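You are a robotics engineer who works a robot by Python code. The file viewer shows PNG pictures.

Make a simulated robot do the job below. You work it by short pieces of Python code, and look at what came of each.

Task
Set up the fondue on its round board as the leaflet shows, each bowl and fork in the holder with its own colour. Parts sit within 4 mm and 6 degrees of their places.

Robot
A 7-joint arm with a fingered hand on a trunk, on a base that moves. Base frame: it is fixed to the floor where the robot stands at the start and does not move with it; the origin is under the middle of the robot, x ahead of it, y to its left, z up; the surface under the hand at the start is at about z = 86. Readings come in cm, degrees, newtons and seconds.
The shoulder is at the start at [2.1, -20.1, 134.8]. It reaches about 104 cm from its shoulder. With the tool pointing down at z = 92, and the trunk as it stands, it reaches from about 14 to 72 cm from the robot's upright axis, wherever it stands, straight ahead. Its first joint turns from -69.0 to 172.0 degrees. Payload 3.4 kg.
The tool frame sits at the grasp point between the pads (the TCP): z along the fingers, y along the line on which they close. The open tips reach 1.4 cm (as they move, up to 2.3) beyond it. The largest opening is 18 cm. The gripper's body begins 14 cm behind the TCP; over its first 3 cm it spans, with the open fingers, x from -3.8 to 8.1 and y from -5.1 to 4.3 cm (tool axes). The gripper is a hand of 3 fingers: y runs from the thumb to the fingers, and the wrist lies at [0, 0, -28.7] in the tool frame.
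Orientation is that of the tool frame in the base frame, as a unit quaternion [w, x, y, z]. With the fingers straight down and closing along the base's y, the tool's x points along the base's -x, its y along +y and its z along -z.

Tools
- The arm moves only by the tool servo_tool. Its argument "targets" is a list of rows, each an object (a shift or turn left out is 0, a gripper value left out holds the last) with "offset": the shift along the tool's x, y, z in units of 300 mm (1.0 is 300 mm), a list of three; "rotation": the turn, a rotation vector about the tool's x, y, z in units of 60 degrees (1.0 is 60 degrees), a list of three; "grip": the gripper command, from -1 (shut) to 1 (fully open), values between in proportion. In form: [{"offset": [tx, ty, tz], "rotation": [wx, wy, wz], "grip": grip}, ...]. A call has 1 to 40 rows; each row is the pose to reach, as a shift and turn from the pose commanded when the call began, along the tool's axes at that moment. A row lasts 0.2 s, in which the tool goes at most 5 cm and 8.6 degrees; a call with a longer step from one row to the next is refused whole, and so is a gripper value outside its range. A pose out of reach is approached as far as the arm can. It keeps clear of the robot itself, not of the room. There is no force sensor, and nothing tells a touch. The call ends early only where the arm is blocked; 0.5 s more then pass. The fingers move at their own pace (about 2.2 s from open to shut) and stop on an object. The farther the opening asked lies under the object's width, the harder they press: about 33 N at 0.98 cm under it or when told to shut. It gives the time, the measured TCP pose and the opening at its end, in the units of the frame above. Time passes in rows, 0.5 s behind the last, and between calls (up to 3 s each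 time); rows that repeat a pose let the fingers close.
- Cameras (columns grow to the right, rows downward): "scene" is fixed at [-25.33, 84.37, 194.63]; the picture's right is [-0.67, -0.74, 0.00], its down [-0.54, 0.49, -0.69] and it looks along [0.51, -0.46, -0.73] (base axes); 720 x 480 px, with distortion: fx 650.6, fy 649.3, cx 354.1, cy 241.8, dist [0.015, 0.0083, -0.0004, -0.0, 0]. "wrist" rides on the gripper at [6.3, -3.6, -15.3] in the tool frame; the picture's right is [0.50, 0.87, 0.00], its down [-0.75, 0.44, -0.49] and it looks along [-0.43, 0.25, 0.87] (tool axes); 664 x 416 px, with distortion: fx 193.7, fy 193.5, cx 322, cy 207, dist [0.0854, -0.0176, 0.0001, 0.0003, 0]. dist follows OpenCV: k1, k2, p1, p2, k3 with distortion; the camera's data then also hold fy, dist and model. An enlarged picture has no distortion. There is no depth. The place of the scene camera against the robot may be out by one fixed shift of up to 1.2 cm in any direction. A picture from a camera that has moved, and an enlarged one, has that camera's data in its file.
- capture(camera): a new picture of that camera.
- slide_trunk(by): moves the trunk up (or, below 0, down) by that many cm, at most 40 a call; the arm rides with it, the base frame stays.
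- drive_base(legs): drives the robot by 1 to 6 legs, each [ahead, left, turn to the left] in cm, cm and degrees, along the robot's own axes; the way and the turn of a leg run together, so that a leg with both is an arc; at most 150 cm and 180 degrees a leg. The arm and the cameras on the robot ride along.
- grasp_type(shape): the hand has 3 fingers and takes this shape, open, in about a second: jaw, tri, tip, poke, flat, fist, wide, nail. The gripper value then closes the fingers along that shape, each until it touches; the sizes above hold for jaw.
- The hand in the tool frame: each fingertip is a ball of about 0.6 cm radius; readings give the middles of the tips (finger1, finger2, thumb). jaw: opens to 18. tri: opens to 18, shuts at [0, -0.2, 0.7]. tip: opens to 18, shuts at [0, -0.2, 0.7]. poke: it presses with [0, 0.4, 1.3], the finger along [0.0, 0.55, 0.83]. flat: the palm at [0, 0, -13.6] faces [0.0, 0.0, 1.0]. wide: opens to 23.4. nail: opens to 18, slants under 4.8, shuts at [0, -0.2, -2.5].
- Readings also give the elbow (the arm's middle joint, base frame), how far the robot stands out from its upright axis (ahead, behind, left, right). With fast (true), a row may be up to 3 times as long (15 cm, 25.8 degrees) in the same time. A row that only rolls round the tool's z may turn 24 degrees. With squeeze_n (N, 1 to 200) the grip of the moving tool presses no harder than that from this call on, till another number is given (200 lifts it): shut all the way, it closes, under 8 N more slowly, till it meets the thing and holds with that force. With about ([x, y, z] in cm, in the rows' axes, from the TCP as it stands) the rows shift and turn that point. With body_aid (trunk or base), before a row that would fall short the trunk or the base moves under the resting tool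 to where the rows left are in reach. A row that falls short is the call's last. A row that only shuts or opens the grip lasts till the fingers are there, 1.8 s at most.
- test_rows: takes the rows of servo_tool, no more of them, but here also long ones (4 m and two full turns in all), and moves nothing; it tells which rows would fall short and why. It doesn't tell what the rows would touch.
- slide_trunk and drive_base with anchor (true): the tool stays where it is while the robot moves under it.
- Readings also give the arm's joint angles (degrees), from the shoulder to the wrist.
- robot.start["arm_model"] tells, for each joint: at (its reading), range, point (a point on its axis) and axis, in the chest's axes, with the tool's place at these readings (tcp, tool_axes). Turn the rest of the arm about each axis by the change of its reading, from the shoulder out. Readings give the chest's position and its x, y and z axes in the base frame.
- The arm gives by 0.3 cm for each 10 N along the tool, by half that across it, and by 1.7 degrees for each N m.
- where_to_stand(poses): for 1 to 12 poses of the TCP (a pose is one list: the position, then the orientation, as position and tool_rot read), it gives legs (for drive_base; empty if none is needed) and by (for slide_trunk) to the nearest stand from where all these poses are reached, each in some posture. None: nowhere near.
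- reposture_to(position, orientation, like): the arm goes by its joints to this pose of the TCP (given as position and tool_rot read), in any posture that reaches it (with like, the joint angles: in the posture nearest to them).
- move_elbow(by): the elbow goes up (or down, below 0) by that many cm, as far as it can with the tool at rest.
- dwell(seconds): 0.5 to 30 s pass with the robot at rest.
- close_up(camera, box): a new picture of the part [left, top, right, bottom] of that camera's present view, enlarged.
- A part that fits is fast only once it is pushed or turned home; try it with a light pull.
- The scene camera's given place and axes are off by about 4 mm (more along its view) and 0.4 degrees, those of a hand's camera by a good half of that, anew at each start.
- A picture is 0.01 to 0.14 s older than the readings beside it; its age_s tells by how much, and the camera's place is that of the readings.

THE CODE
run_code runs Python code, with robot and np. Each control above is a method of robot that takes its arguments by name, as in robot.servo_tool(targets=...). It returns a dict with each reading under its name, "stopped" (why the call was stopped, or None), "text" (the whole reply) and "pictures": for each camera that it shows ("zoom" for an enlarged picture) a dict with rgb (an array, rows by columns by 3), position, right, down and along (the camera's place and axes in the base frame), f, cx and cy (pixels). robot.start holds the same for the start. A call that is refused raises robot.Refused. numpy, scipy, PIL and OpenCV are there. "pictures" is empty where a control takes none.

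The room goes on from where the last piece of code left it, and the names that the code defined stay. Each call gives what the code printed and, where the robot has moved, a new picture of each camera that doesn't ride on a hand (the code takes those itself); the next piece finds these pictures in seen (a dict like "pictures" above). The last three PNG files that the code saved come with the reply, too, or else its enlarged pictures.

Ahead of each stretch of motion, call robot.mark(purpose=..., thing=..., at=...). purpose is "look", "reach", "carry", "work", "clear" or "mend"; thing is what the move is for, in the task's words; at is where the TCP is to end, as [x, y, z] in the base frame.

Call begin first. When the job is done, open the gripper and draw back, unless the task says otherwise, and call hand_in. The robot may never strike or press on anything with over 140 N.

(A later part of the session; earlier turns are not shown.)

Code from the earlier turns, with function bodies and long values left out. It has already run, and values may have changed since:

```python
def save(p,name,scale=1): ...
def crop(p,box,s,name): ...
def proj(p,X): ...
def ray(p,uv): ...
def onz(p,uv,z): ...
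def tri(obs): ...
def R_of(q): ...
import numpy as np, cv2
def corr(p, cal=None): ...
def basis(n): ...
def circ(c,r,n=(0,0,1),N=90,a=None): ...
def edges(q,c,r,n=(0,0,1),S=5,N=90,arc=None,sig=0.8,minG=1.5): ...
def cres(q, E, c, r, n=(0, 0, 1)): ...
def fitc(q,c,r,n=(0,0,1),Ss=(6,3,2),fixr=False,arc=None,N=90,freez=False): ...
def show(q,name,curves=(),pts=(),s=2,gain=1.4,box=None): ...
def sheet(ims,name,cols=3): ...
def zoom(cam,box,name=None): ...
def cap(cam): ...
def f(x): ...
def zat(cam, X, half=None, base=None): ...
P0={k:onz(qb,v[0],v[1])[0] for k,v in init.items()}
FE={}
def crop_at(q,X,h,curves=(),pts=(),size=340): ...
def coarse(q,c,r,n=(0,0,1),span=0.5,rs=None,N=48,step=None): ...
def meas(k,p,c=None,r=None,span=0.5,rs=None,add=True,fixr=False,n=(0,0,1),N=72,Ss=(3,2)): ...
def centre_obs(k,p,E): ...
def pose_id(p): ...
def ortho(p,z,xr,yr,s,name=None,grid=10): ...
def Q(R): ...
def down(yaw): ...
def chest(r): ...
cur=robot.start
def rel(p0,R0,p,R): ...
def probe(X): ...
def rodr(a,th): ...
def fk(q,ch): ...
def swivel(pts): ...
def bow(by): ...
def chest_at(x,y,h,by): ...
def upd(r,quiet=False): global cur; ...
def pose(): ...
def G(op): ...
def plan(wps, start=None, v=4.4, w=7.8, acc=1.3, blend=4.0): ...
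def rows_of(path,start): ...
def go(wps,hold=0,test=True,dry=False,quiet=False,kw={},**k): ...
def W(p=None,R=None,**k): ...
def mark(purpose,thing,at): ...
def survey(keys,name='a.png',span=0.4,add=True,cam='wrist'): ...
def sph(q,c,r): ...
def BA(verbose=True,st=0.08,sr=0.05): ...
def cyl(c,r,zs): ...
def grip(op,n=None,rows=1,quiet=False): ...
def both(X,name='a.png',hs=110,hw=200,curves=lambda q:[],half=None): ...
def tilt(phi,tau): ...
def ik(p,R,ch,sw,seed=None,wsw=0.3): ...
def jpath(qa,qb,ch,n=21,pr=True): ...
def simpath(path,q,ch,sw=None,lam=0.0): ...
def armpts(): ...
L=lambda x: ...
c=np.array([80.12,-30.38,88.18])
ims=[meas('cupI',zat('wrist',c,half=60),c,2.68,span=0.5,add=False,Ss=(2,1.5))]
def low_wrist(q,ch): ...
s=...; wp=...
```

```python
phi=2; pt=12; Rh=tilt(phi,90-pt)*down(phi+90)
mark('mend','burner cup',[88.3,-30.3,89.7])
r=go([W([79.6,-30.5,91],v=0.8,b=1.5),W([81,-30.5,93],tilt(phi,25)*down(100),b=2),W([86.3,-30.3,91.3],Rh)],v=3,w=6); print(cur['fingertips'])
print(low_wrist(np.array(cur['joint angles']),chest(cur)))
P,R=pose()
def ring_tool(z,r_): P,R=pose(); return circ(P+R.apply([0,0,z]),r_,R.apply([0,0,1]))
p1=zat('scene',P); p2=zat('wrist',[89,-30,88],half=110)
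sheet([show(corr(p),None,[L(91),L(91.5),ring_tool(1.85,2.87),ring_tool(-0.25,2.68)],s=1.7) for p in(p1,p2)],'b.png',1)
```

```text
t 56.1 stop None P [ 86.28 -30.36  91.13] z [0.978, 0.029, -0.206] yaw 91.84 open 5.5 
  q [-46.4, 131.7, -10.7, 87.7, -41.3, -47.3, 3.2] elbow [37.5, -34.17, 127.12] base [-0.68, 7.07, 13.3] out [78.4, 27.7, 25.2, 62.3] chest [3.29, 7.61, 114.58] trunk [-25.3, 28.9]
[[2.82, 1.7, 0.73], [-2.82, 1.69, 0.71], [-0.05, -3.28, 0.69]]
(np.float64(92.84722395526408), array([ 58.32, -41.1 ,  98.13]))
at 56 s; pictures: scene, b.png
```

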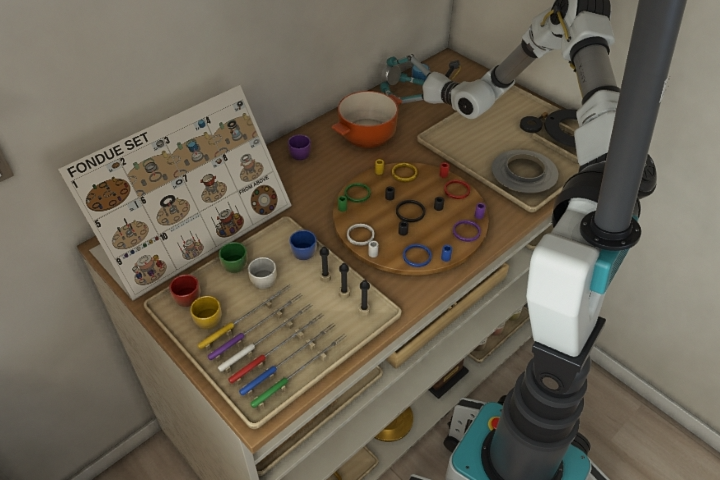

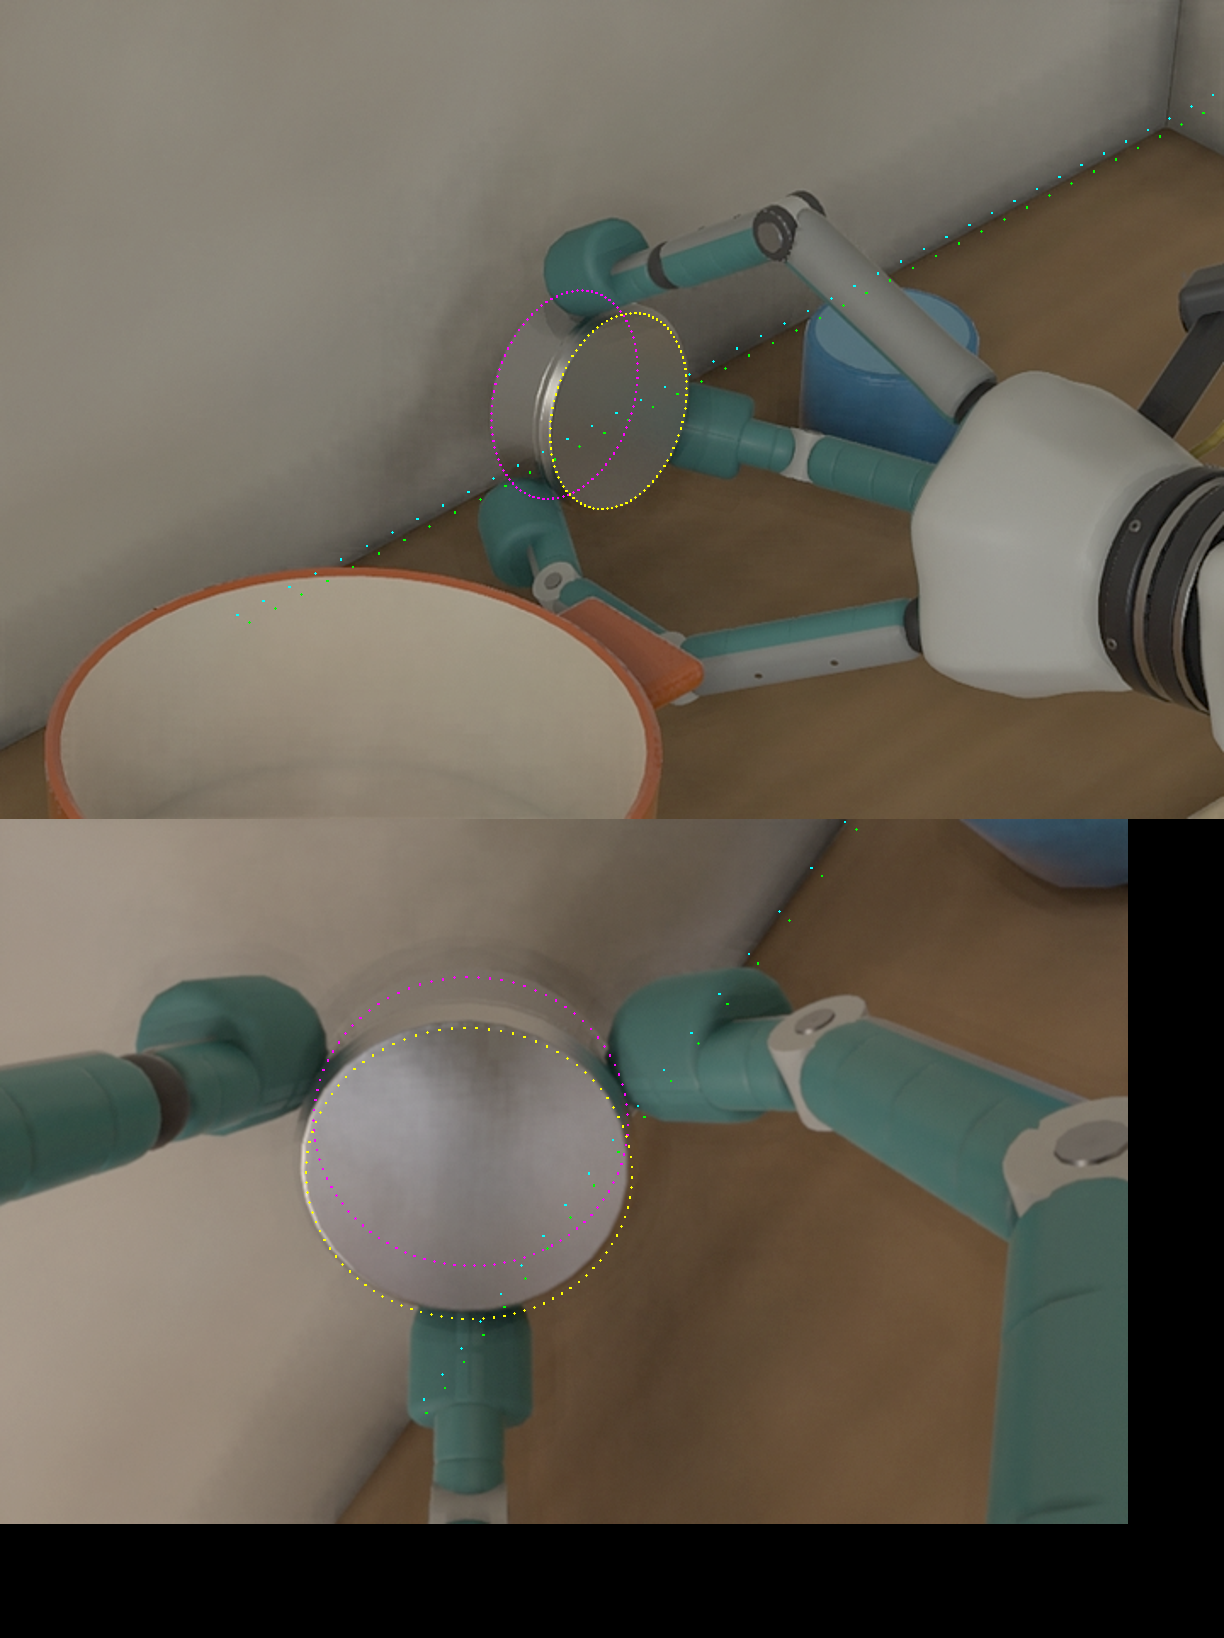

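```python
r=go([W([88.5,-30.3,89.68],Rh)],v=0.8)
both(pose()[0],name='b.png',half=110,hs=130,curves=lambda q:[ring_tool(1.85,2.87)])
P,R=pose()
path=[(P+[0,0,0.0],R,6.8),(P+[0,0,0.08],R,6.8),(P+[0,0,0.16],R,6.8),(P+[0,0,0.2],R,6.8)]
r=upd(robot.servo_tool(targets=rows_of(path,(P,R)),squeeze_n=30))
both(pose()[0],half=110,hs=130)
```

```text
t 57.3 stop None P [ 88.42 -30.27  89.62] z [0.977, 0.033, -0.211] yaw 91.97 open 5.5 
  q [-51.5, 132.7, -7.1, 82.1, -41.6, -45.2, 6.0] elbow [39.03, -33.2, 125.18] base [-0.68, 7.06, 13.3] out [80.6, 27.7, 25.2, 62.7] chest [3.31, 7.61, 114.58] trunk [-25.3, 28.9]
t 59.1 stop None P [ 88.44 -30.33  89.86] z [0.977, 0.033, -0.211] yaw 91.97 open 6.74 
  q [-51.3, 132.6, -7.1, 82.1, -41.7, -45.0, 6.0] elbow [38.56, -33.56, 125.27] base [-0.68, 7.06, 13.3] out [80.8, 27.7, 25.2, 62.8] chest [3.28, 7.62, 114.59] trunk [-25.3, 28.9]
at 59 s; pictures: scene, b.png, a.png
```

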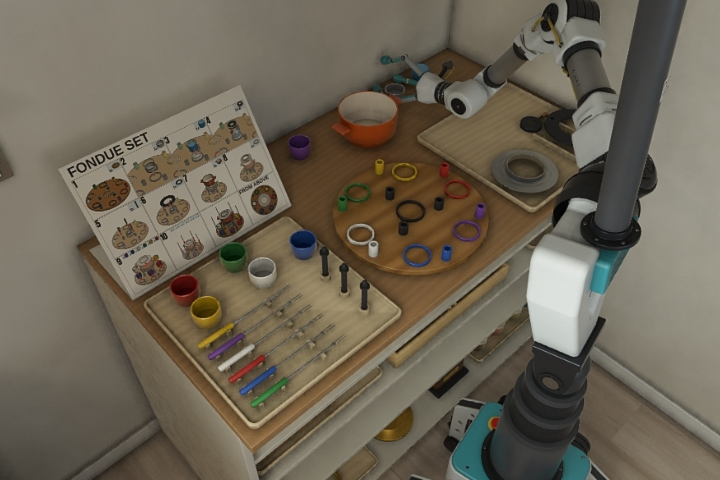

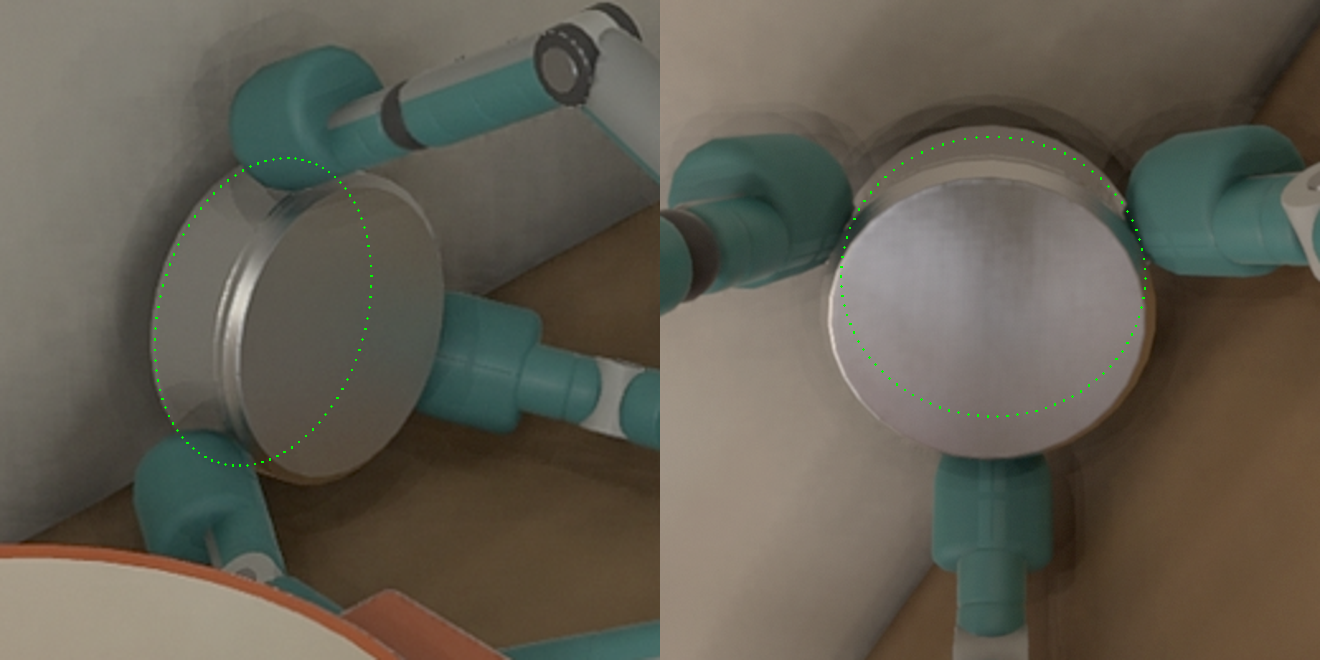

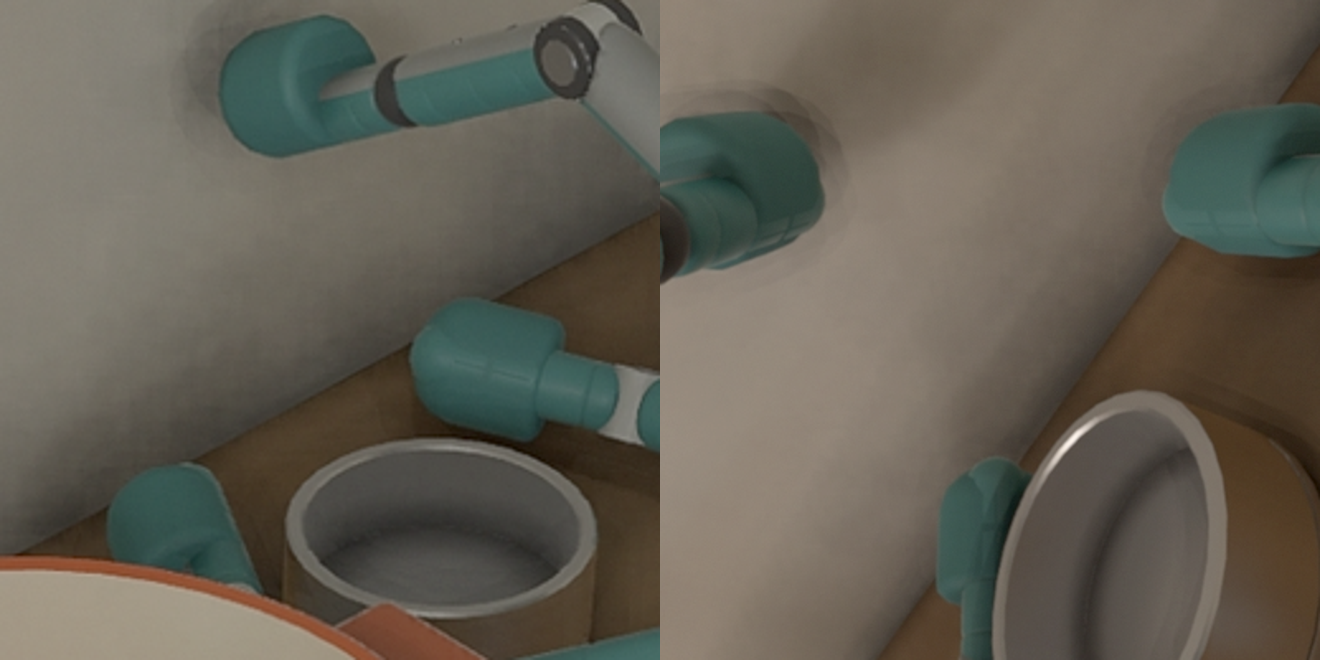

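```python
s9=cap('scene'); c=onz(corr(s9),proj(corr(s9),[84.5,-30.4,88.18])[0],88.18)[0]
im=meas('cup2',zat('scene',c),c,2.91,span=1.2,add=False); im.save('a.png'); c=FE['cup2'][:3].copy()
P,R=pose()
wp=[W(P+[-0.5,0,3.5],v=1.5,b=2,g=7.9),W([85,-30.4,96],tilt(0,55)*down(80),b=2),W([c[0]-0.5,c[1],95],tilt(-15,20)*down(31))]
s=simpath(plan(wp),np.array(cur['joint angles']),chest(cur)); print(np.array([a[1] for a in s]).min(0),s[-1])
mark('mend','burner cup',[c[0],c[1],88.05])
r=go(wp)
```

```text
cup2 scene [ 84.24 -29.21  88.18] 2.901 (0.3, 0.97)
[ 33.16 -34.65 125.33] (array([-41.93, 147.  ,  -9.67,  58.53, -14.95,  46.82,  47.24]), array([ 39.83, -25.61, 133.05]), np.float64(155.56569512955488), np.float64(0.923436462162596))
t 63.1 stop None P [ 83.78 -29.2   95.08] z [0.333, -0.079, -0.94] yaw 32.76 open 7.88 
  q [-41.4, 143.5, -0.7, 57.8, -27.5, 49.2, 53.5] elbow [39.03, -27.34, 132.48] base [-0.68, 7.06, 13.3] out [78.7, 27.6, 25.3, 62.0] chest [3.22, 7.63, 114.69] trunk [-25.3, 28.9]
at 63 s; pictures: scene, a.png
```

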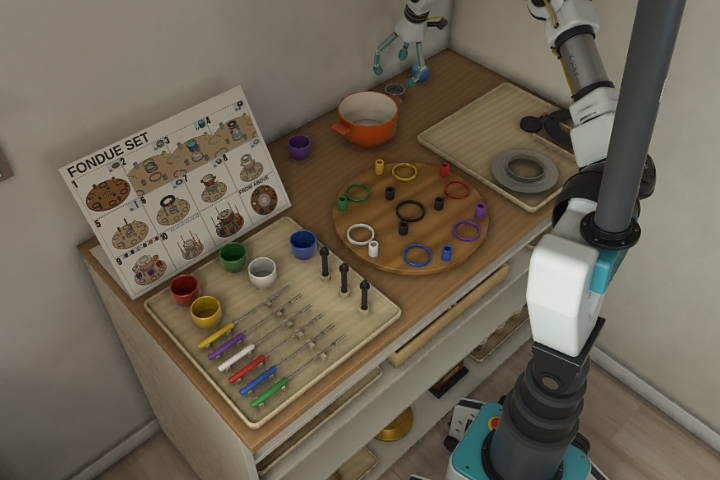

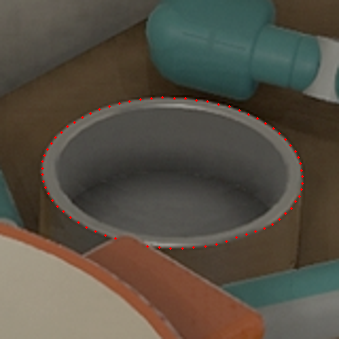

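```python
r=upd(robot.slide_trunk(by=-16,anchor=True)); print(cur['chest axes'],fk(np.array(cur['joint angles']),chest(cur))[2][1])
for tau in(0,2,4):
    wp=[W([c[0],c[1],92],tilt(-15,tau+2)*down(31),b=1),W([c[0],c[1],88.05],tilt(-15,tau)*down(31),v=1.2)]
    go(wp,dry=True); print(ik(wp[1]['p'],wp[1]['R'],chest(cur),110,seed=cur['joint angles'],wsw=0.001))
```

```text
t 66.3 stop None P [ 83.71 -29.3   95.23] z [0.337, -0.081, -0.938] yaw 32.7 open 7.88 
  q [-3.3, 143.6, -5.2, 64.6, -33.0, 62.9, 54.3] elbow [37.52, -28.25, 124.61] base [-0.67, 7.06, 13.3] out [78.6, 27.5, 25.2, 62.0] chest [10.63, 9.49, 98.71] trunk [-9.3, 44.9]
[[0.9001, 0.2143, -0.3794], [-0.2294, 0.9733, 0.0055], [0.3705, 0.0821, 0.9252]] [16.69 -8.94 98.1 ]
9 rows; TEST: every row is in reach
fingertips at the last pose, as now bent (base frame): [[79.6, -29.3, 87.1], [86.4, -25.2, 87.1], [86.6, -33.1, 87.1]]
(array([-35.06, 141.65,  14.95,  26.48, -32.83,  93.2 ,  44.62]), np.float64(0.001643817040066851))
9 rows; TEST: every row is in reach
fingertips at the last pose, as now bent (base frame): [[79.7, -29.3, 87.0], [86.4, -25.2, 87.1], [86.7, -33.1, 87.3]]
(array([-31.35, 140.17,  15.4 ,  32.78, -35.61,  89.06,  47.03]), np.float64(0.0005713991490285873))
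8 rows; TEST: every row is in reach
fingertips at the last pose, as now bent (base frame): [[79.7, -29.3, 86.8], [86.4, -25.2, 87.2], [86.7, -33.1, 87.4]]
(array([-28.52, 138.54,  16.87,  37.74, -39.13,  85.8 ,  49.42]), np.float64(0.00046618752340950434))
at 66 s; pictures: scene
```

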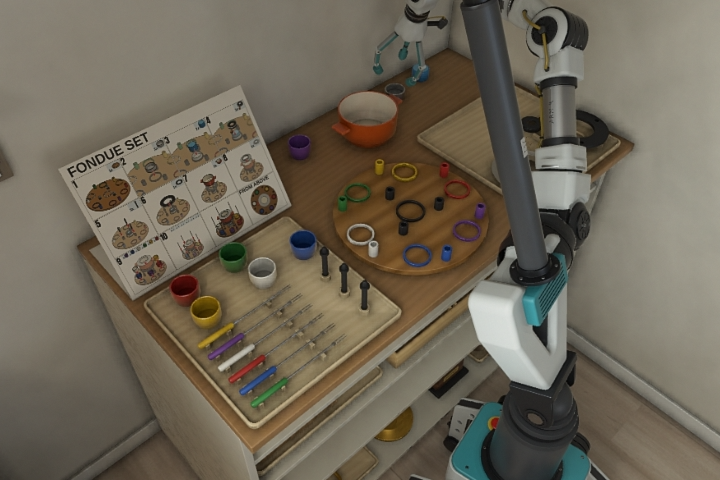

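```python
r=go([W([c[0],c[1],92.3],tilt(-15,2)*down(31),b=1),W([c[0],c[1],90.9],down(31),v=1.2)])
im=meas('cup2',zat('wrist',c,half=60),c,2.91,span=0.5,add=False); im2=meas('cup2i',zat('wrist',c,half=60),c,2.6,span=0.4,add=False); sheet([im,im2],'a.png',2)
w9=survey(['can'],name='b.png',add=False)
```

```text
t 68.1 stop None P [ 84.52 -29.12  90.82] z [-0.003, -0.003, -1.0] yaw 31.1 open 7.88 
  q [-33.2, 144.7, 8.3, 23.8, -26.9, 96.4, 43.0] elbow [48.54, -24.22, 113.49] base [-0.68, 7.06, 13.3] out [80.8, 27.5, 25.2, 65.8] chest [10.92, 9.54, 98.78] trunk [-9.3, 44.9]
cup2 wrist [ 84.11 -29.21  88.18] 2.87 (0.44, 0.94)
cup2i wrist [ 84.16 -29.18  88.18] 2.586 (0.45, 0.74)
can out of view
at 68 s; pictures: scene, a.png
```

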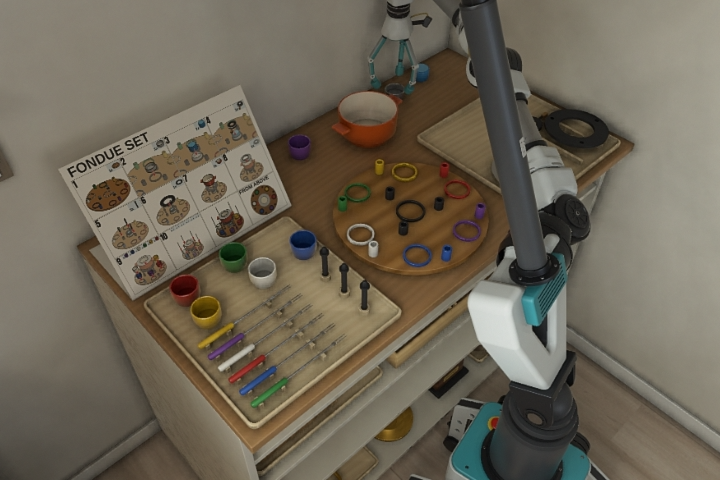

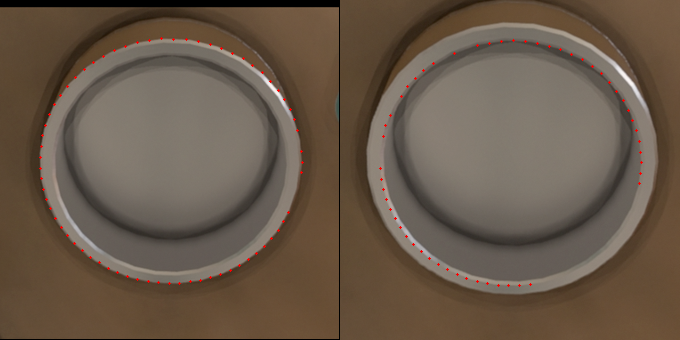

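```python
r=go([W([84.12,-29.21,89.6],down(31),v=1.2,b=0.6),W([84.12,-29.21,87.97],v=1.0)])
r=grip(5.3,6)
P,R=pose()
mark('carry','burner cup',[46.46,2.56,89.6])
r=go([W(P+[-0.2,0,2.2],v=0.8)]); print(cur['fingertips'])
both(pose()[0],half=80,curves=lambda q:[ring_tool(-0.22,2.9)])
```

```text
t 69.3 stop None P [ 84.13 -29.13  88.05] z [-0.003, -0.005, -1.0] yaw 31.1 open 7.88 
  q [-30.5, 142.8, 8.3, 32.7, -29.0, 90.4, 45.5] elbow [47.47, -25.28, 114.43] base [-0.68, 7.06, 13.3] out [80.3, 27.5, 25.2, 65.7] chest [10.89, 9.54, 98.79] trunk [-9.3, 44.9]
t 71.1 stop None P [ 84.12 -29.11  88.  ] z [-0.001, -0.002, -1.0] yaw 31.1 open 5.46 
  q [-30.5, 142.7, 8.3, 32.8, -29.0, 90.3, 45.6] elbow [47.82, -25.51, 114.47] base [-0.68, 7.06, 13.3] out [80.0, 27.5, 25.2, 65.7] chest [10.89, 9.54, 98.79] trunk [-9.3, 44.9]
  tips [[2.75, 1.64, 0.68], [-2.79, 1.65, 0.67], [-0.01, -3.32, 0.72]]
t 72.3 stop None P [ 83.72 -29.27  90.09] z [-0.001, -0.002, -1.0] yaw 31.1 open 5.43 
  q [-29.6, 143.4, 7.9, 30.7, -28.6, 92.9, 44.8] elbow [47.6, -25.14, 114.55] base [-0.68, 7.06, 13.3] out [79.7, 27.5, 25.2, 65.7] chest [10.9, 9.54, 98.79] trunk [-9.3, 44.9]
[[2.75, 1.64, 0.68], [-2.82, 1.62, 0.7], [-0.01, -3.32, 0.72]]
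at 72 s; pictures: scene, a.png
```

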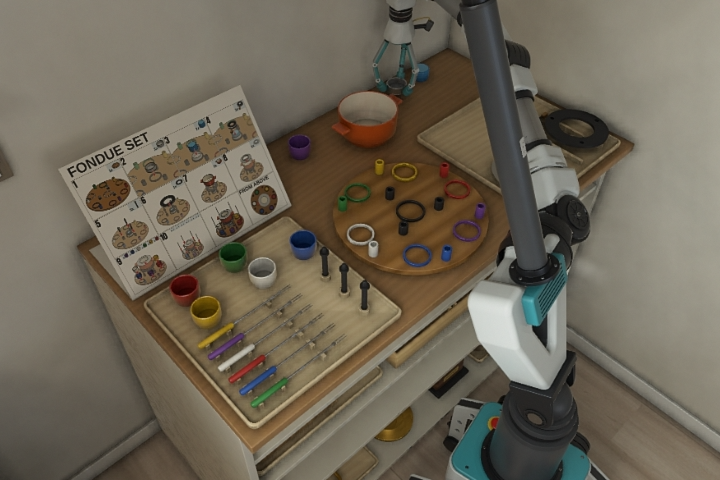

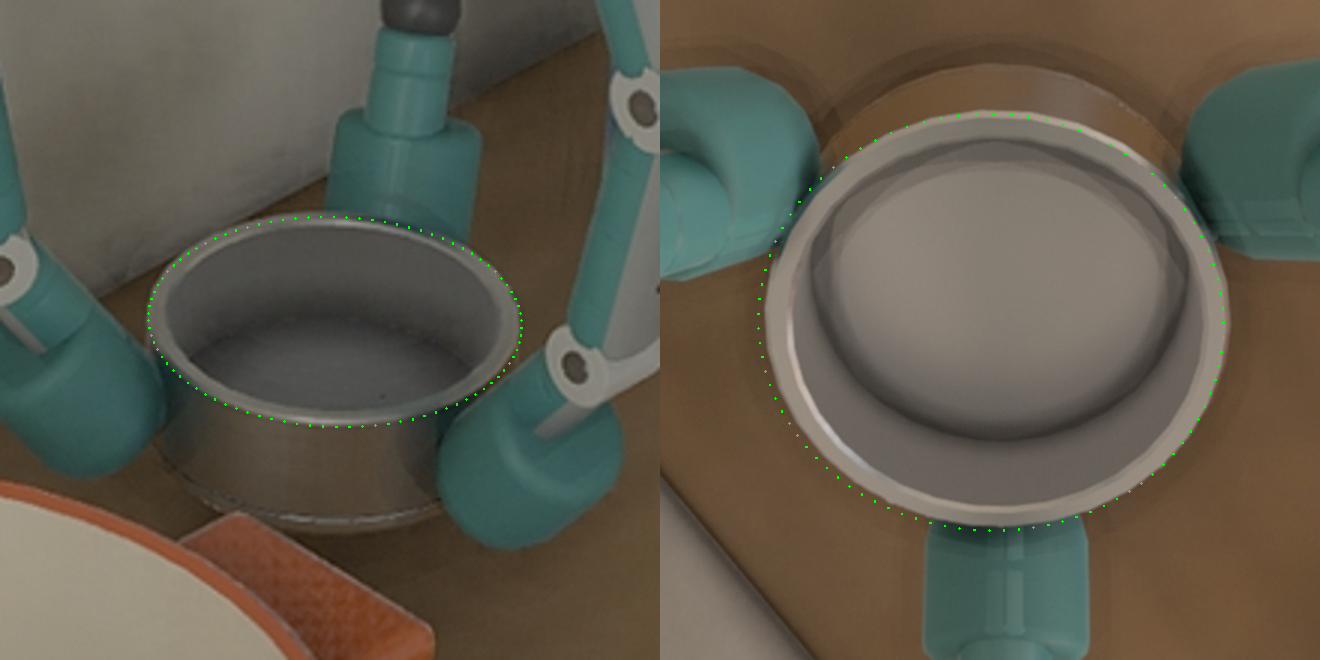

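```python
def centre():
    return np.mean([np.mean([FE[k][:2] for k in ks],0) for ks in(['s0','s1','s2'],['hr','hy','hg','hw','hb','hp'],['rr','ry','rg','rw','rb','rp'])],0)
print([np.mean([FE[k][:2] for k in ks],0) for ks in(['s0','s1','s2'],['hr','hy','hg','hw','hb','hp'],['rr','ry','rg','rw','rb','rp'])])
CT=centre()
wp=[W([80,-31,96],down(31),v=2.5,b=3),W([64,-24,96],b=8),W([CT[0],CT[1],95.5],b=3),W([CT[0],CT[1],91.5],v=1.5)]
s=simpath(plan(wp),np.array(cur['joint angles']),chest(cur)); print(np.array([a[1] for a in s]).min(0),s[-1])
r=go(wp,v=4)
```

```text
[array([46.46,  2.56]), array([46.46,  2.56]), array([46.46,  2.55])]
[ 25.17 -33.39 114.56] (array([ 15.46, 147.  ,  22.4 , 121.86, -35.73,  68.97, 109.16]), array([ 28.28, -26.7 , 130.51]), np.float64(139.4202549727966), np.float64(0.033740073582907024))
t 77.3 stop None P [46.17  2.75 91.3 ] z [-0.001, 0.004, -1.0] yaw 31.1 open 5.43 
  q [4.7, 137.8, 39.1, 120.2, -45.0, 77.8, 121.7] elbow [32.93, -30.38, 125.67] base [-0.68, 7.06, 13.3] out [55.0, 27.5, 25.3, 53.4] chest [10.69, 9.62, 98.64] trunk [-9.3, 44.9]
at 77 s; pictures: scene
```

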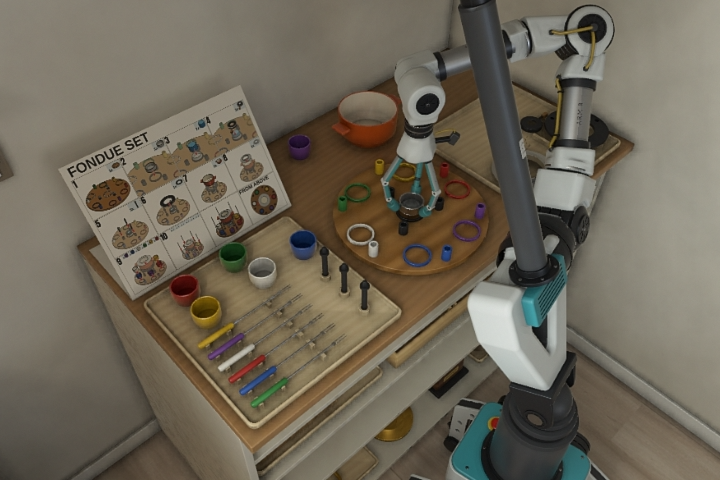

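```python
BOARD={k:FE[k].copy() for k in P0}; BOARD['rc'][:2]=CT
def qfit(p,c,r,span=0.5,n=(0,0,1),rs=None,Ss=(3,2),fixr=False,arc=None):
    q=corr(p); c=np.array(c,float)
    if span: c,r=coarse(q,c,r,n,span,rs)
    c,r,E,e=fitc(q,c,r,n,Ss=Ss,N=72,fixr=fixr,arc=arc)
    P=proj(q,circ(c,r,n)); h=max(30,0.65*np.ptp(P,axis=0).max())
    return c,r,(e if e!=9 else (9,0)),crop_at(q,c,h,pts=[E]),E
def zfor(cam,c,r,w=None,n=(0,0,1)):
    w=w or cap(cam); H,Wd=w['rgb'].shape[:2]; u=proj(corr(w),circ(c,r,n))
    return zat(cam,c,half=min(Wd/2,max(Wd/12,0.65*np.ptp(u[:,0]),0.65*np.ptp(u[:,1])*Wd/H)),base=w)
def inview(w,X):
    q=corr(w); d=X-q['position']; u=proj(q,X)[0]; H,Wd=w['rgb'].shape[:2]
    return d@q['along']>0.4*np.linalg.norm(d) and 12<u[0]<Wd-12 and 12<u[1]<H-12
def local(keys,name='b.png',span=0.55,minq=0.7,ref=None):
    ref=ref or BOARD; w=cap('wrist'); q=corr(w); A=[];b=[];ims=[];used=[]
    for k in keys:
        X=ref[k][:3]
        if not inview(w,X): continue
        c,r_,e,im,_=qfit(zfor('wrist',X,ref[k][3],w),X,ref[k][3],span); ims.append(im)
        ok=e[1]>=minq and abs(r_-ref[k][3])<0.07; print('  ',k,c-X,round(r_,3),e[0],e[1],ok)
        if ok:
            d=c-q['position']; d/=np.linalg.norm(d); M=np.eye(3)-np.outer(d,d); A.append(M); b.append(M@(c-X)); used.append(k)
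    if name and ims: sheet(ims,name,4)
    A.append(np.array([[0,0,0.15]])); b.append([0]); A=np.vstack(A); b=np.concatenate(b); o=np.linalg.lstsq(A,b,rcond=None)[0]
    print('local offset',o,'rms',np.sqrt(np.mean((A@o-b)**2)).round(3),used); return o
off=local(['s0','s1','s2','hy','hg','hb','rg','rw','rb'])
P,R=pose(); cc=P+R.apply([0,0,-0.22]); c1,r1,e,im,_=qfit(zfor('wrist',cc,2.9),cc,2.89,0.3); print('cup in hand',c1-P,r1,e)
c2,r2,e,im2,_=qfit(zat('scene',cc),cc,2.89,0.5); print('scene',c2-P,r2,e); sheet([im,im2],'a.png',2)
```

```text
s0 [-0.12  0.04  0.  ] 0.618 0.17 1.0 True
   s1 [-0.13  0.    0.  ] 0.623 0.26 0.89 True
   s2 [-0.14 -0.01  0.  ] 0.618 0.19 0.99 True
   hy [-0.04  0.06  0.  ] 0.988 0.17 0.29 False
   hg [-0.14  0.06  0.  ] 0.631 0.39 1.0 True
   hb [-0.19  0.02  0.  ] 0.699 0.4 0.75 True
   rg [-0.14  0.05  0.  ] 2.634 0.26 1.0 True
   rw [-0.15  0.    0.  ] 2.63 0.2 1.0 True
   rb [-0.2   0.03  0.  ] 2.692 0.4 0.46 False
local offset [-0.15  0.01  0.02] rms 0.014 ['s0', 's1', 's2', 'hg', 'hb', 'rg', 'rw']
cup in hand [-0.04  0.01  0.22] 2.895919960468843 (0.39, np.float64(0.85))
scene [ 0.09 -0.01  0.22] 2.893121326872393 (0.3, np.float64(0.86))
at 77 s; pictures: b.png, a.png
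```

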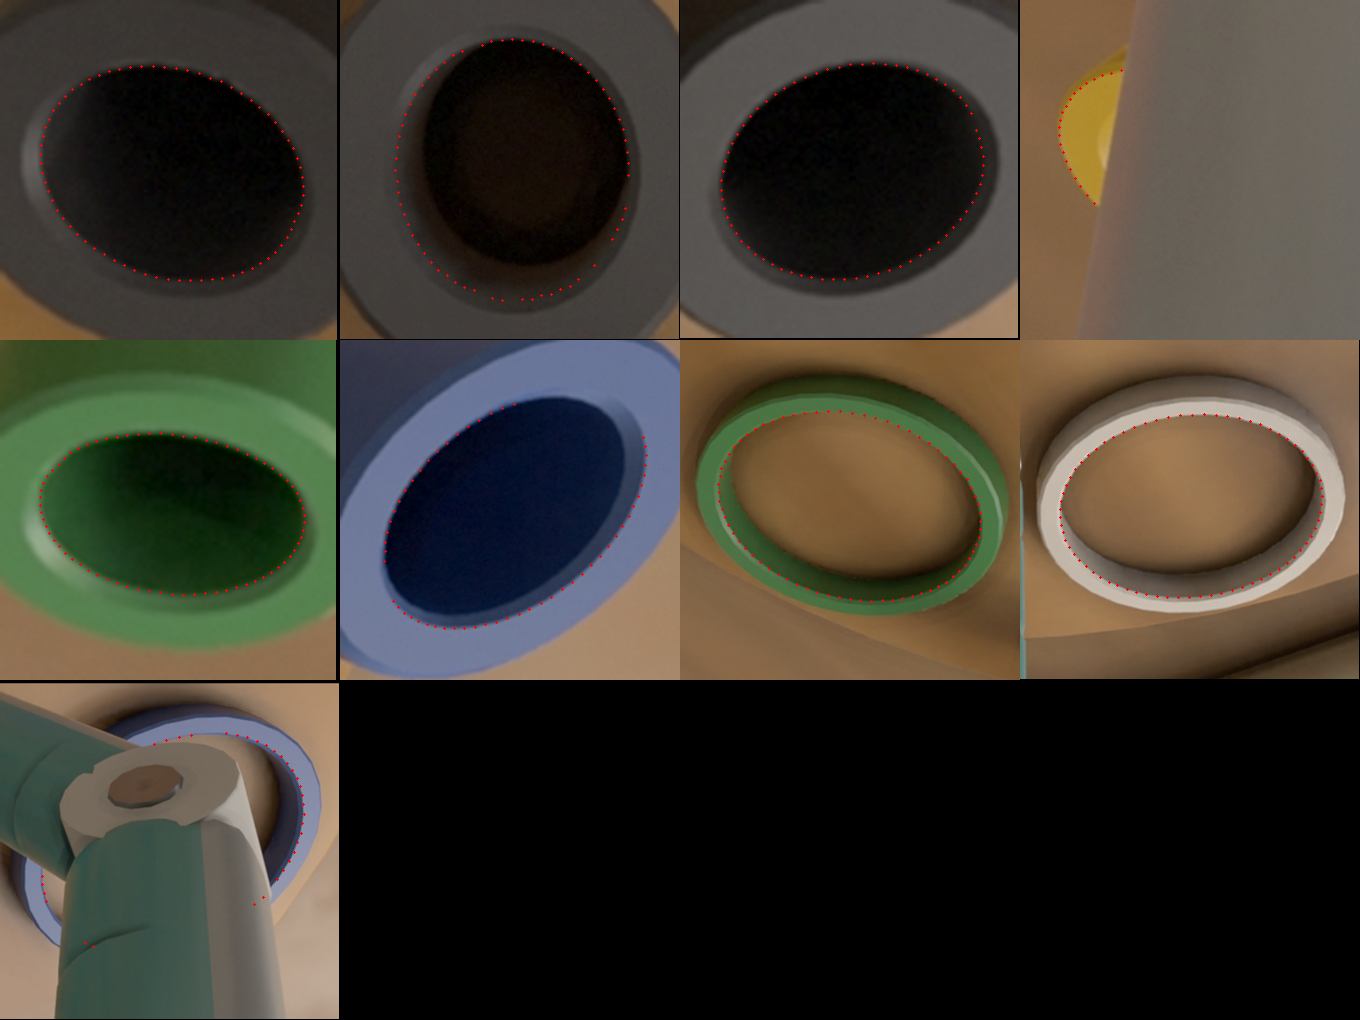

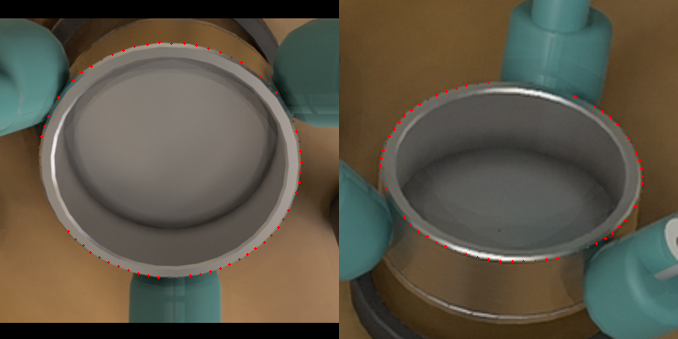

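```python
T=np.array([46.36,2.56,89.5])
r=go([W(T+[0,0,0.85],down(31),v=0.8)])
e=T[:2]-pose()[0][:2]; print('err',e)
if np.linalg.norm(e)>0.09: r=go([W(T+[0,0,0.7],down(31),v=0.5)]); print('err',T[:2]-pose()[0][:2])
r=go([W(T,down(31),v=0.5)]); print(cur['fingertips'])
both(pose()[0],half=80,curves=lambda q:[ring_tool(-0.22,2.9)])
```

```text
t 78.2 stop None P [46.5   2.5  90.47] z [0.0, 0.0, -1.0] yaw 30.96 open 5.43 
  q [4.2, 137.5, 38.3, 120.8, -46.0, 76.8, 121.7] elbow [33.41, -30.51, 125.3] base [-0.68, 7.06, 13.3] out [55.3, 27.5, 25.3, 53.5] chest [10.7, 9.6, 98.64] trunk [-9.3, 44.9]
err [-0.14  0.06]
t 78.7 stop None P [46.43  2.39 90.29] z [0.002, -0.001, -1.0] yaw 30.96 open 5.43 
  q [4.2, 137.6, 38.2, 121.3, -46.3, 76.4, 122.0] elbow [33.44, -30.57, 125.58] base [-0.68, 7.06, 13.3] out [55.1, 27.5, 25.3, 53.4] chest [10.69, 9.62, 98.64] trunk [-9.3, 44.9]
err [-0.07  0.17]
t 79.8 stop None P [46.48  2.65 89.73] z [0.002, 0.001, -1.0] yaw 30.96 open 5.38 
  q [3.7, 138.0, 38.1, 121.6, -46.4, 75.5, 122.3] elbow [33.82, -30.01, 125.58] base [-0.67, 7.06, 13.3] out [55.2, 27.5, 25.3, 53.2] chest [10.66, 9.65, 98.63] trunk [-9.3, 44.9]
[[2.83, 1.55, 0.58], [-2.84, 1.48, 0.56], [-0.02, -3.3, 0.69]]
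at 80 s; pictures: scene, a.png
```

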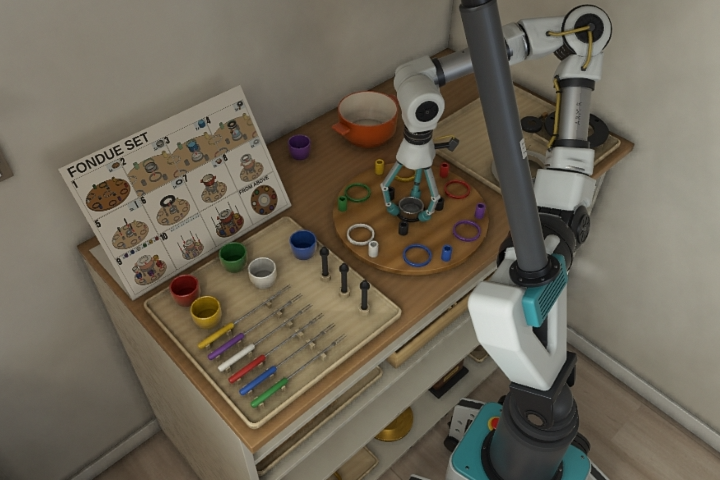

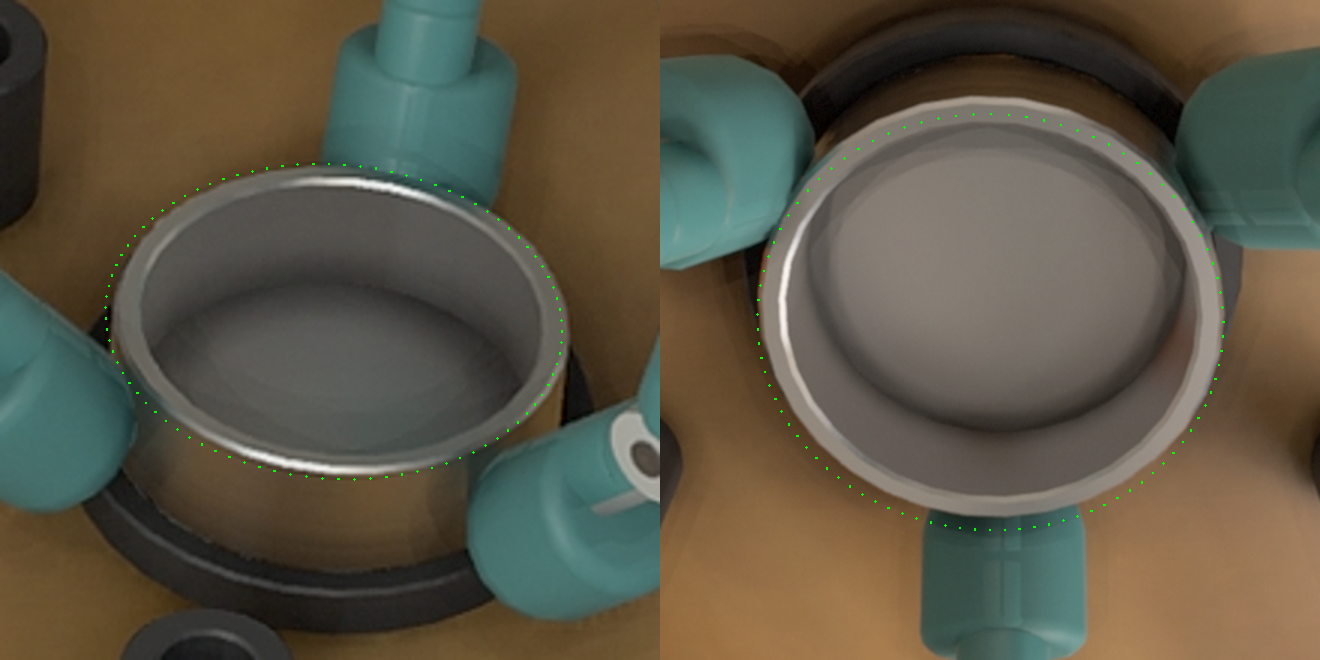

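```python
def release(op,dz=0.15,n=30,rows=3):
    P,R=pose(); path=[(P+[0,0,dz*i/(rows-1)],R,op) for i in range(rows)]
    return upd(robot.servo_tool(targets=rows_of(path,(P,R)),squeeze_n=n))
mark('clear','burner cup',[46.4,2.6,96])
r=release(7.2)
P,R=pose()
mark('reach','fuel can',[85.86,-41.2,89.25])
r=go([W([P[0],P[1],96.5],down(31),v=2.5,b=3),W([62,-22,97],b=8),W([78,-27,96],tilt(-15,8)*down(31))])
cc=np.array([CT[0],CT[1],89.72]); c2,r2,e,im2,_=qfit(zat('scene',cc),cc,2.9,0.5); print('cup seated',c2,r2,e)
show(corr(zat('scene',cc)),'a.png',s=1.5)
```

```text
t 81.5 stop None P [46.39  2.59 89.54] z [-0.001, -0.002, -1.0] yaw 30.96 open 7.2 
  q [3.5, 138.1, 37.9, 121.5, -46.3, 75.6, 122.2] elbow [33.92, -30.2, 125.4] base [-0.68, 7.06, 13.3] out [55.4, 27.5, 25.3, 53.2] chest [10.81, 9.66, 98.68] trunk [-9.3, 44.9]
t 85.4 stop None P [ 78.04 -27.04  96.02] z [0.136, -0.036, -0.99] yaw 31.45 open 7.2 
  q [-10.3, 130.1, 29.5, 58.9, -59.8, 90.8, 64.7] elbow [39.13, -33.07, 118.53] base [-0.67, 7.06, 13.3] out [73.9, 27.6, 25.2, 60.7] chest [11.01, 9.5, 98.48] trunk [-9.3, 44.9]
cup seated [46.4   2.55 89.72] 2.8974507153857467 (0.21, np.float64(0.94))
at 85 s; pictures: scene, a.png
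```

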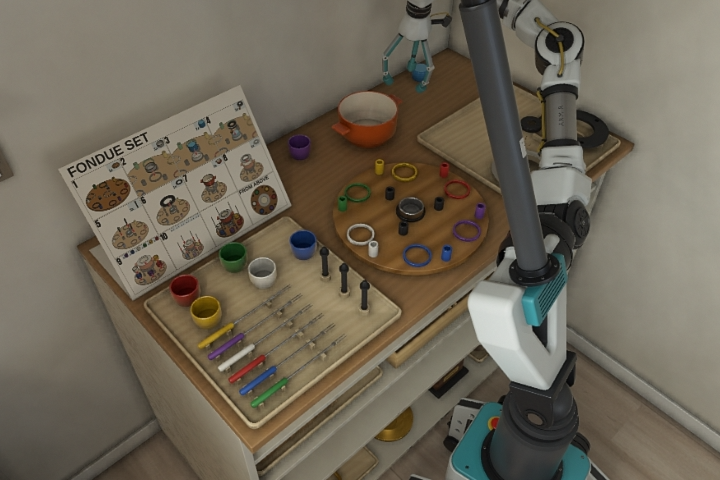

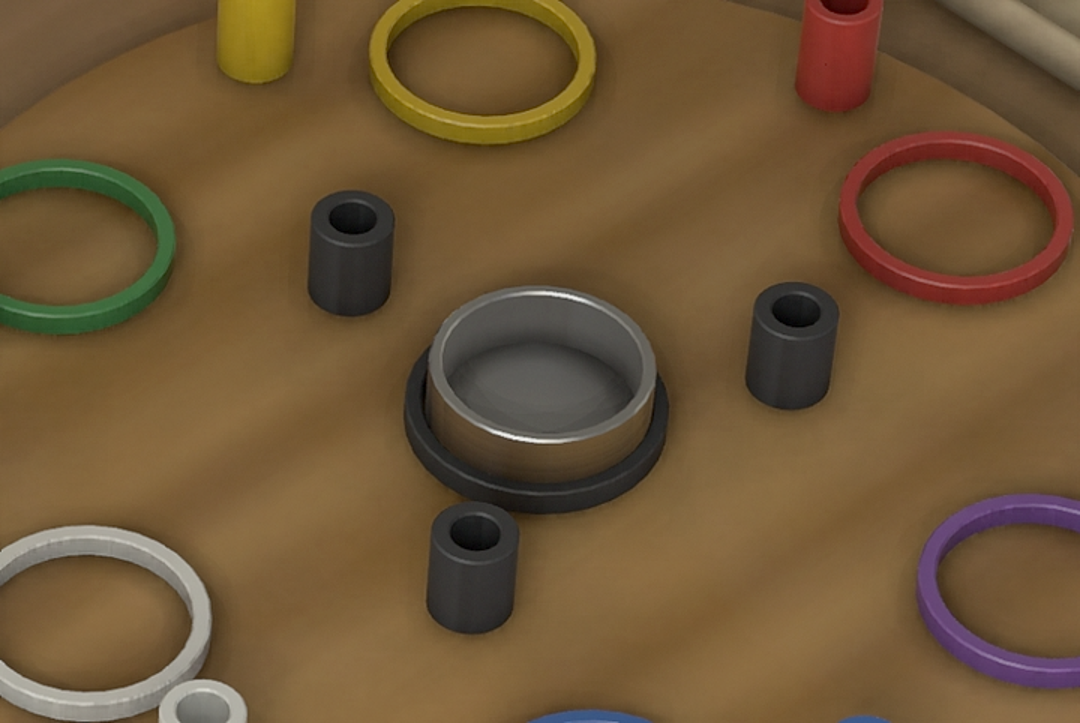

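```python
def drive_world(dx,dy,dh=0,**k):
    h=np.radians(cur['robot x, y, heading'][2]+dh/2); a=dx*np.cos(h)+dy*np.sin(h); l=-dx*np.sin(h)+dy*np.cos(h)
    return upd(robot.drive_base(legs=[[float(a),float(l),float(dh)]],**k))
r=drive_world(0,-14)
c=FE['can'][:3].copy(); Rc=tilt(-15,3)*down(31)
wp=[W([c[0]-0.4,c[1],94],tilt(-15,6)*down(31),b=1.5),W([c[0]-0.1,c[1],92],Rc,v=1.5)]
go(wp+[W([c[0],c[1],89.25],Rc)],dry=True)
r=go(wp)
c1,r1,e,im,_=qfit(zfor('wrist',c,2.6),c,2.21,0.7); print('can',c1,r1,e); im.save('a.png')
pts,ax=armpts(); print(pts[5],pts[5]-10.3*ax[5])
```

```text
t 87.3 stop None P [ 78.19 -41.24  95.95] z [0.136, -0.035, -0.99] yaw 31.45 open 7.19 
  q [-10.4, 130.1, 29.4, 58.9, -59.8, 90.7, 64.7] elbow [39.1, -47.29, 118.02] base [-0.9, -6.74, 12.9] out [73.9, 28.1, 26.3, 60.8] chest [10.87, -4.65, 98.5] trunk [-9.3, 45.0]
8 rows; TEST: every row is in reach
fingertips at the last pose, as now bent (base frame): [[81.6, -41.4, 88.4], [87.9, -37.5, 88.6], [88.0, -45.0, 88.8]]
t 89.4 stop None P [ 85.8  -41.05  92.03] z [0.048, -0.016, -0.999] yaw 31.03 open 7.19 
  q [-34.2, 142.4, 31.0, 24.2, -47.4, 96.9, 48.9] elbow [48.75, -38.34, 113.28] base [-0.91, -6.69, 12.9] out [82.0, 28.1, 26.4, 63.7] chest [11.09, -4.59, 98.59] trunk [-9.3, 45.0]
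can [ 85.9  -41.34  89.28] 2.1873282592081864 (0.09, np.float64(1.0))
[ 84.29 -40.48 120.71] [ 82.51 -50.63 120.81]
at 89 s; pictures: scene, a.png
```

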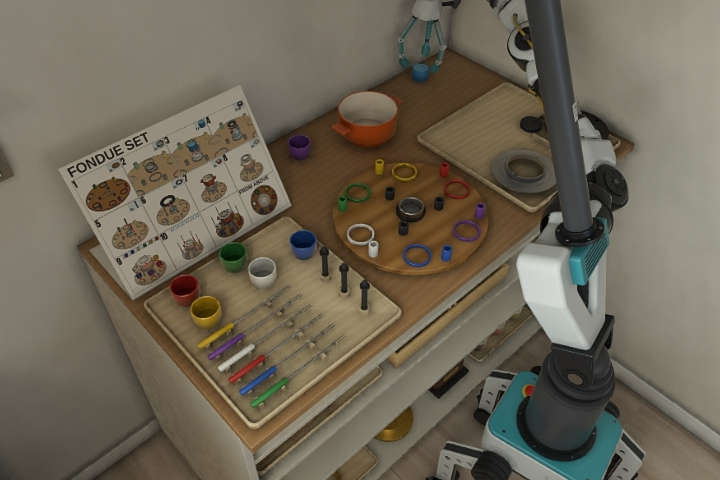

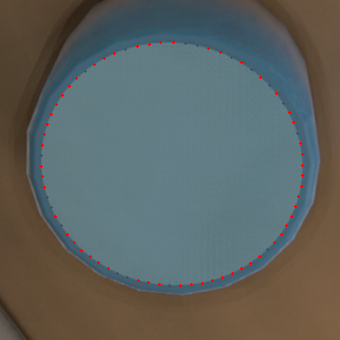

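```python
r=go([W([85.88,-41.3,90.8],Rc,v=1.2,b=0.6),W([85.88,-41.3,89.15],v=1.0)])
r=grip(4.3,7)
P,R=pose(); Pg=P.copy()
mark('carry','fuel can',[46.4,2.55,91.3])
r=go([W(P+[-0.4,0,2.2],v=0.8)]); print(cur['fingertips'])
P,R=pose(); cc=P+[0,0,0.05]; c1,r1,e,im,_=qfit(zfor('wrist',cc,2.6),cc,2.2,0.5); print('can in hand',c1-P,r1,e)
both(P,half=80)
```

```text
t 91.4 stop None P [ 85.88 -41.44  89.17] z [0.054, -0.008, -0.999] yaw 31.15 open 7.19 
  q [-34.1, 140.0, 30.9, 29.3, -47.7, 92.9, 50.5] elbow [48.22, -40.01, 112.72] base [-0.91, -6.69, 12.9] out [82.0, 28.0, 26.4, 64.2] chest [11.08, -4.61, 98.58] trunk [-9.3, 45.0]
t 92.6 stop None P [ 85.87 -41.45  89.13] z [0.052, -0.006, -0.999] yaw 31.14 open 4.83 
  q [-34.1, 140.0, 30.8, 29.3, -47.7, 92.9, 50.5] elbow [48.22, -40.01, 112.72] base [-0.91, -6.69, 12.9] out [81.7, 28.0, 26.4, 64.2] chest [11.09, -4.61, 98.58] trunk [-9.3, 45.0]
  tips [[2.57, 1.42, 0.72], [-2.49, 1.45, 0.68], [-0.02, -2.75, 0.53]]
t 93.8 stop None P [ 85.49 -41.5   91.42] z [0.054, -0.008, -0.999] yaw 31.03 open 4.77 
  q [-32.8, 140.9, 30.3, 27.6, -47.4, 95.2, 49.7] elbow [47.94, -39.62, 113.17] base [-0.91, -6.69, 12.9] out [81.3, 28.0, 26.4, 64.1] chest [11.1, -4.61, 98.58] trunk [-9.3, 45.0]
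[[2.57, 1.42, 0.72], [-2.49, 1.45, 0.68], [-0.02, -2.75, 0.53]]
can in hand [-0.06 -0.07  0.05] 2.1943624615445203 (0.63, np.float64(0.94))
at 94 s; pictures: scene, a.png
```

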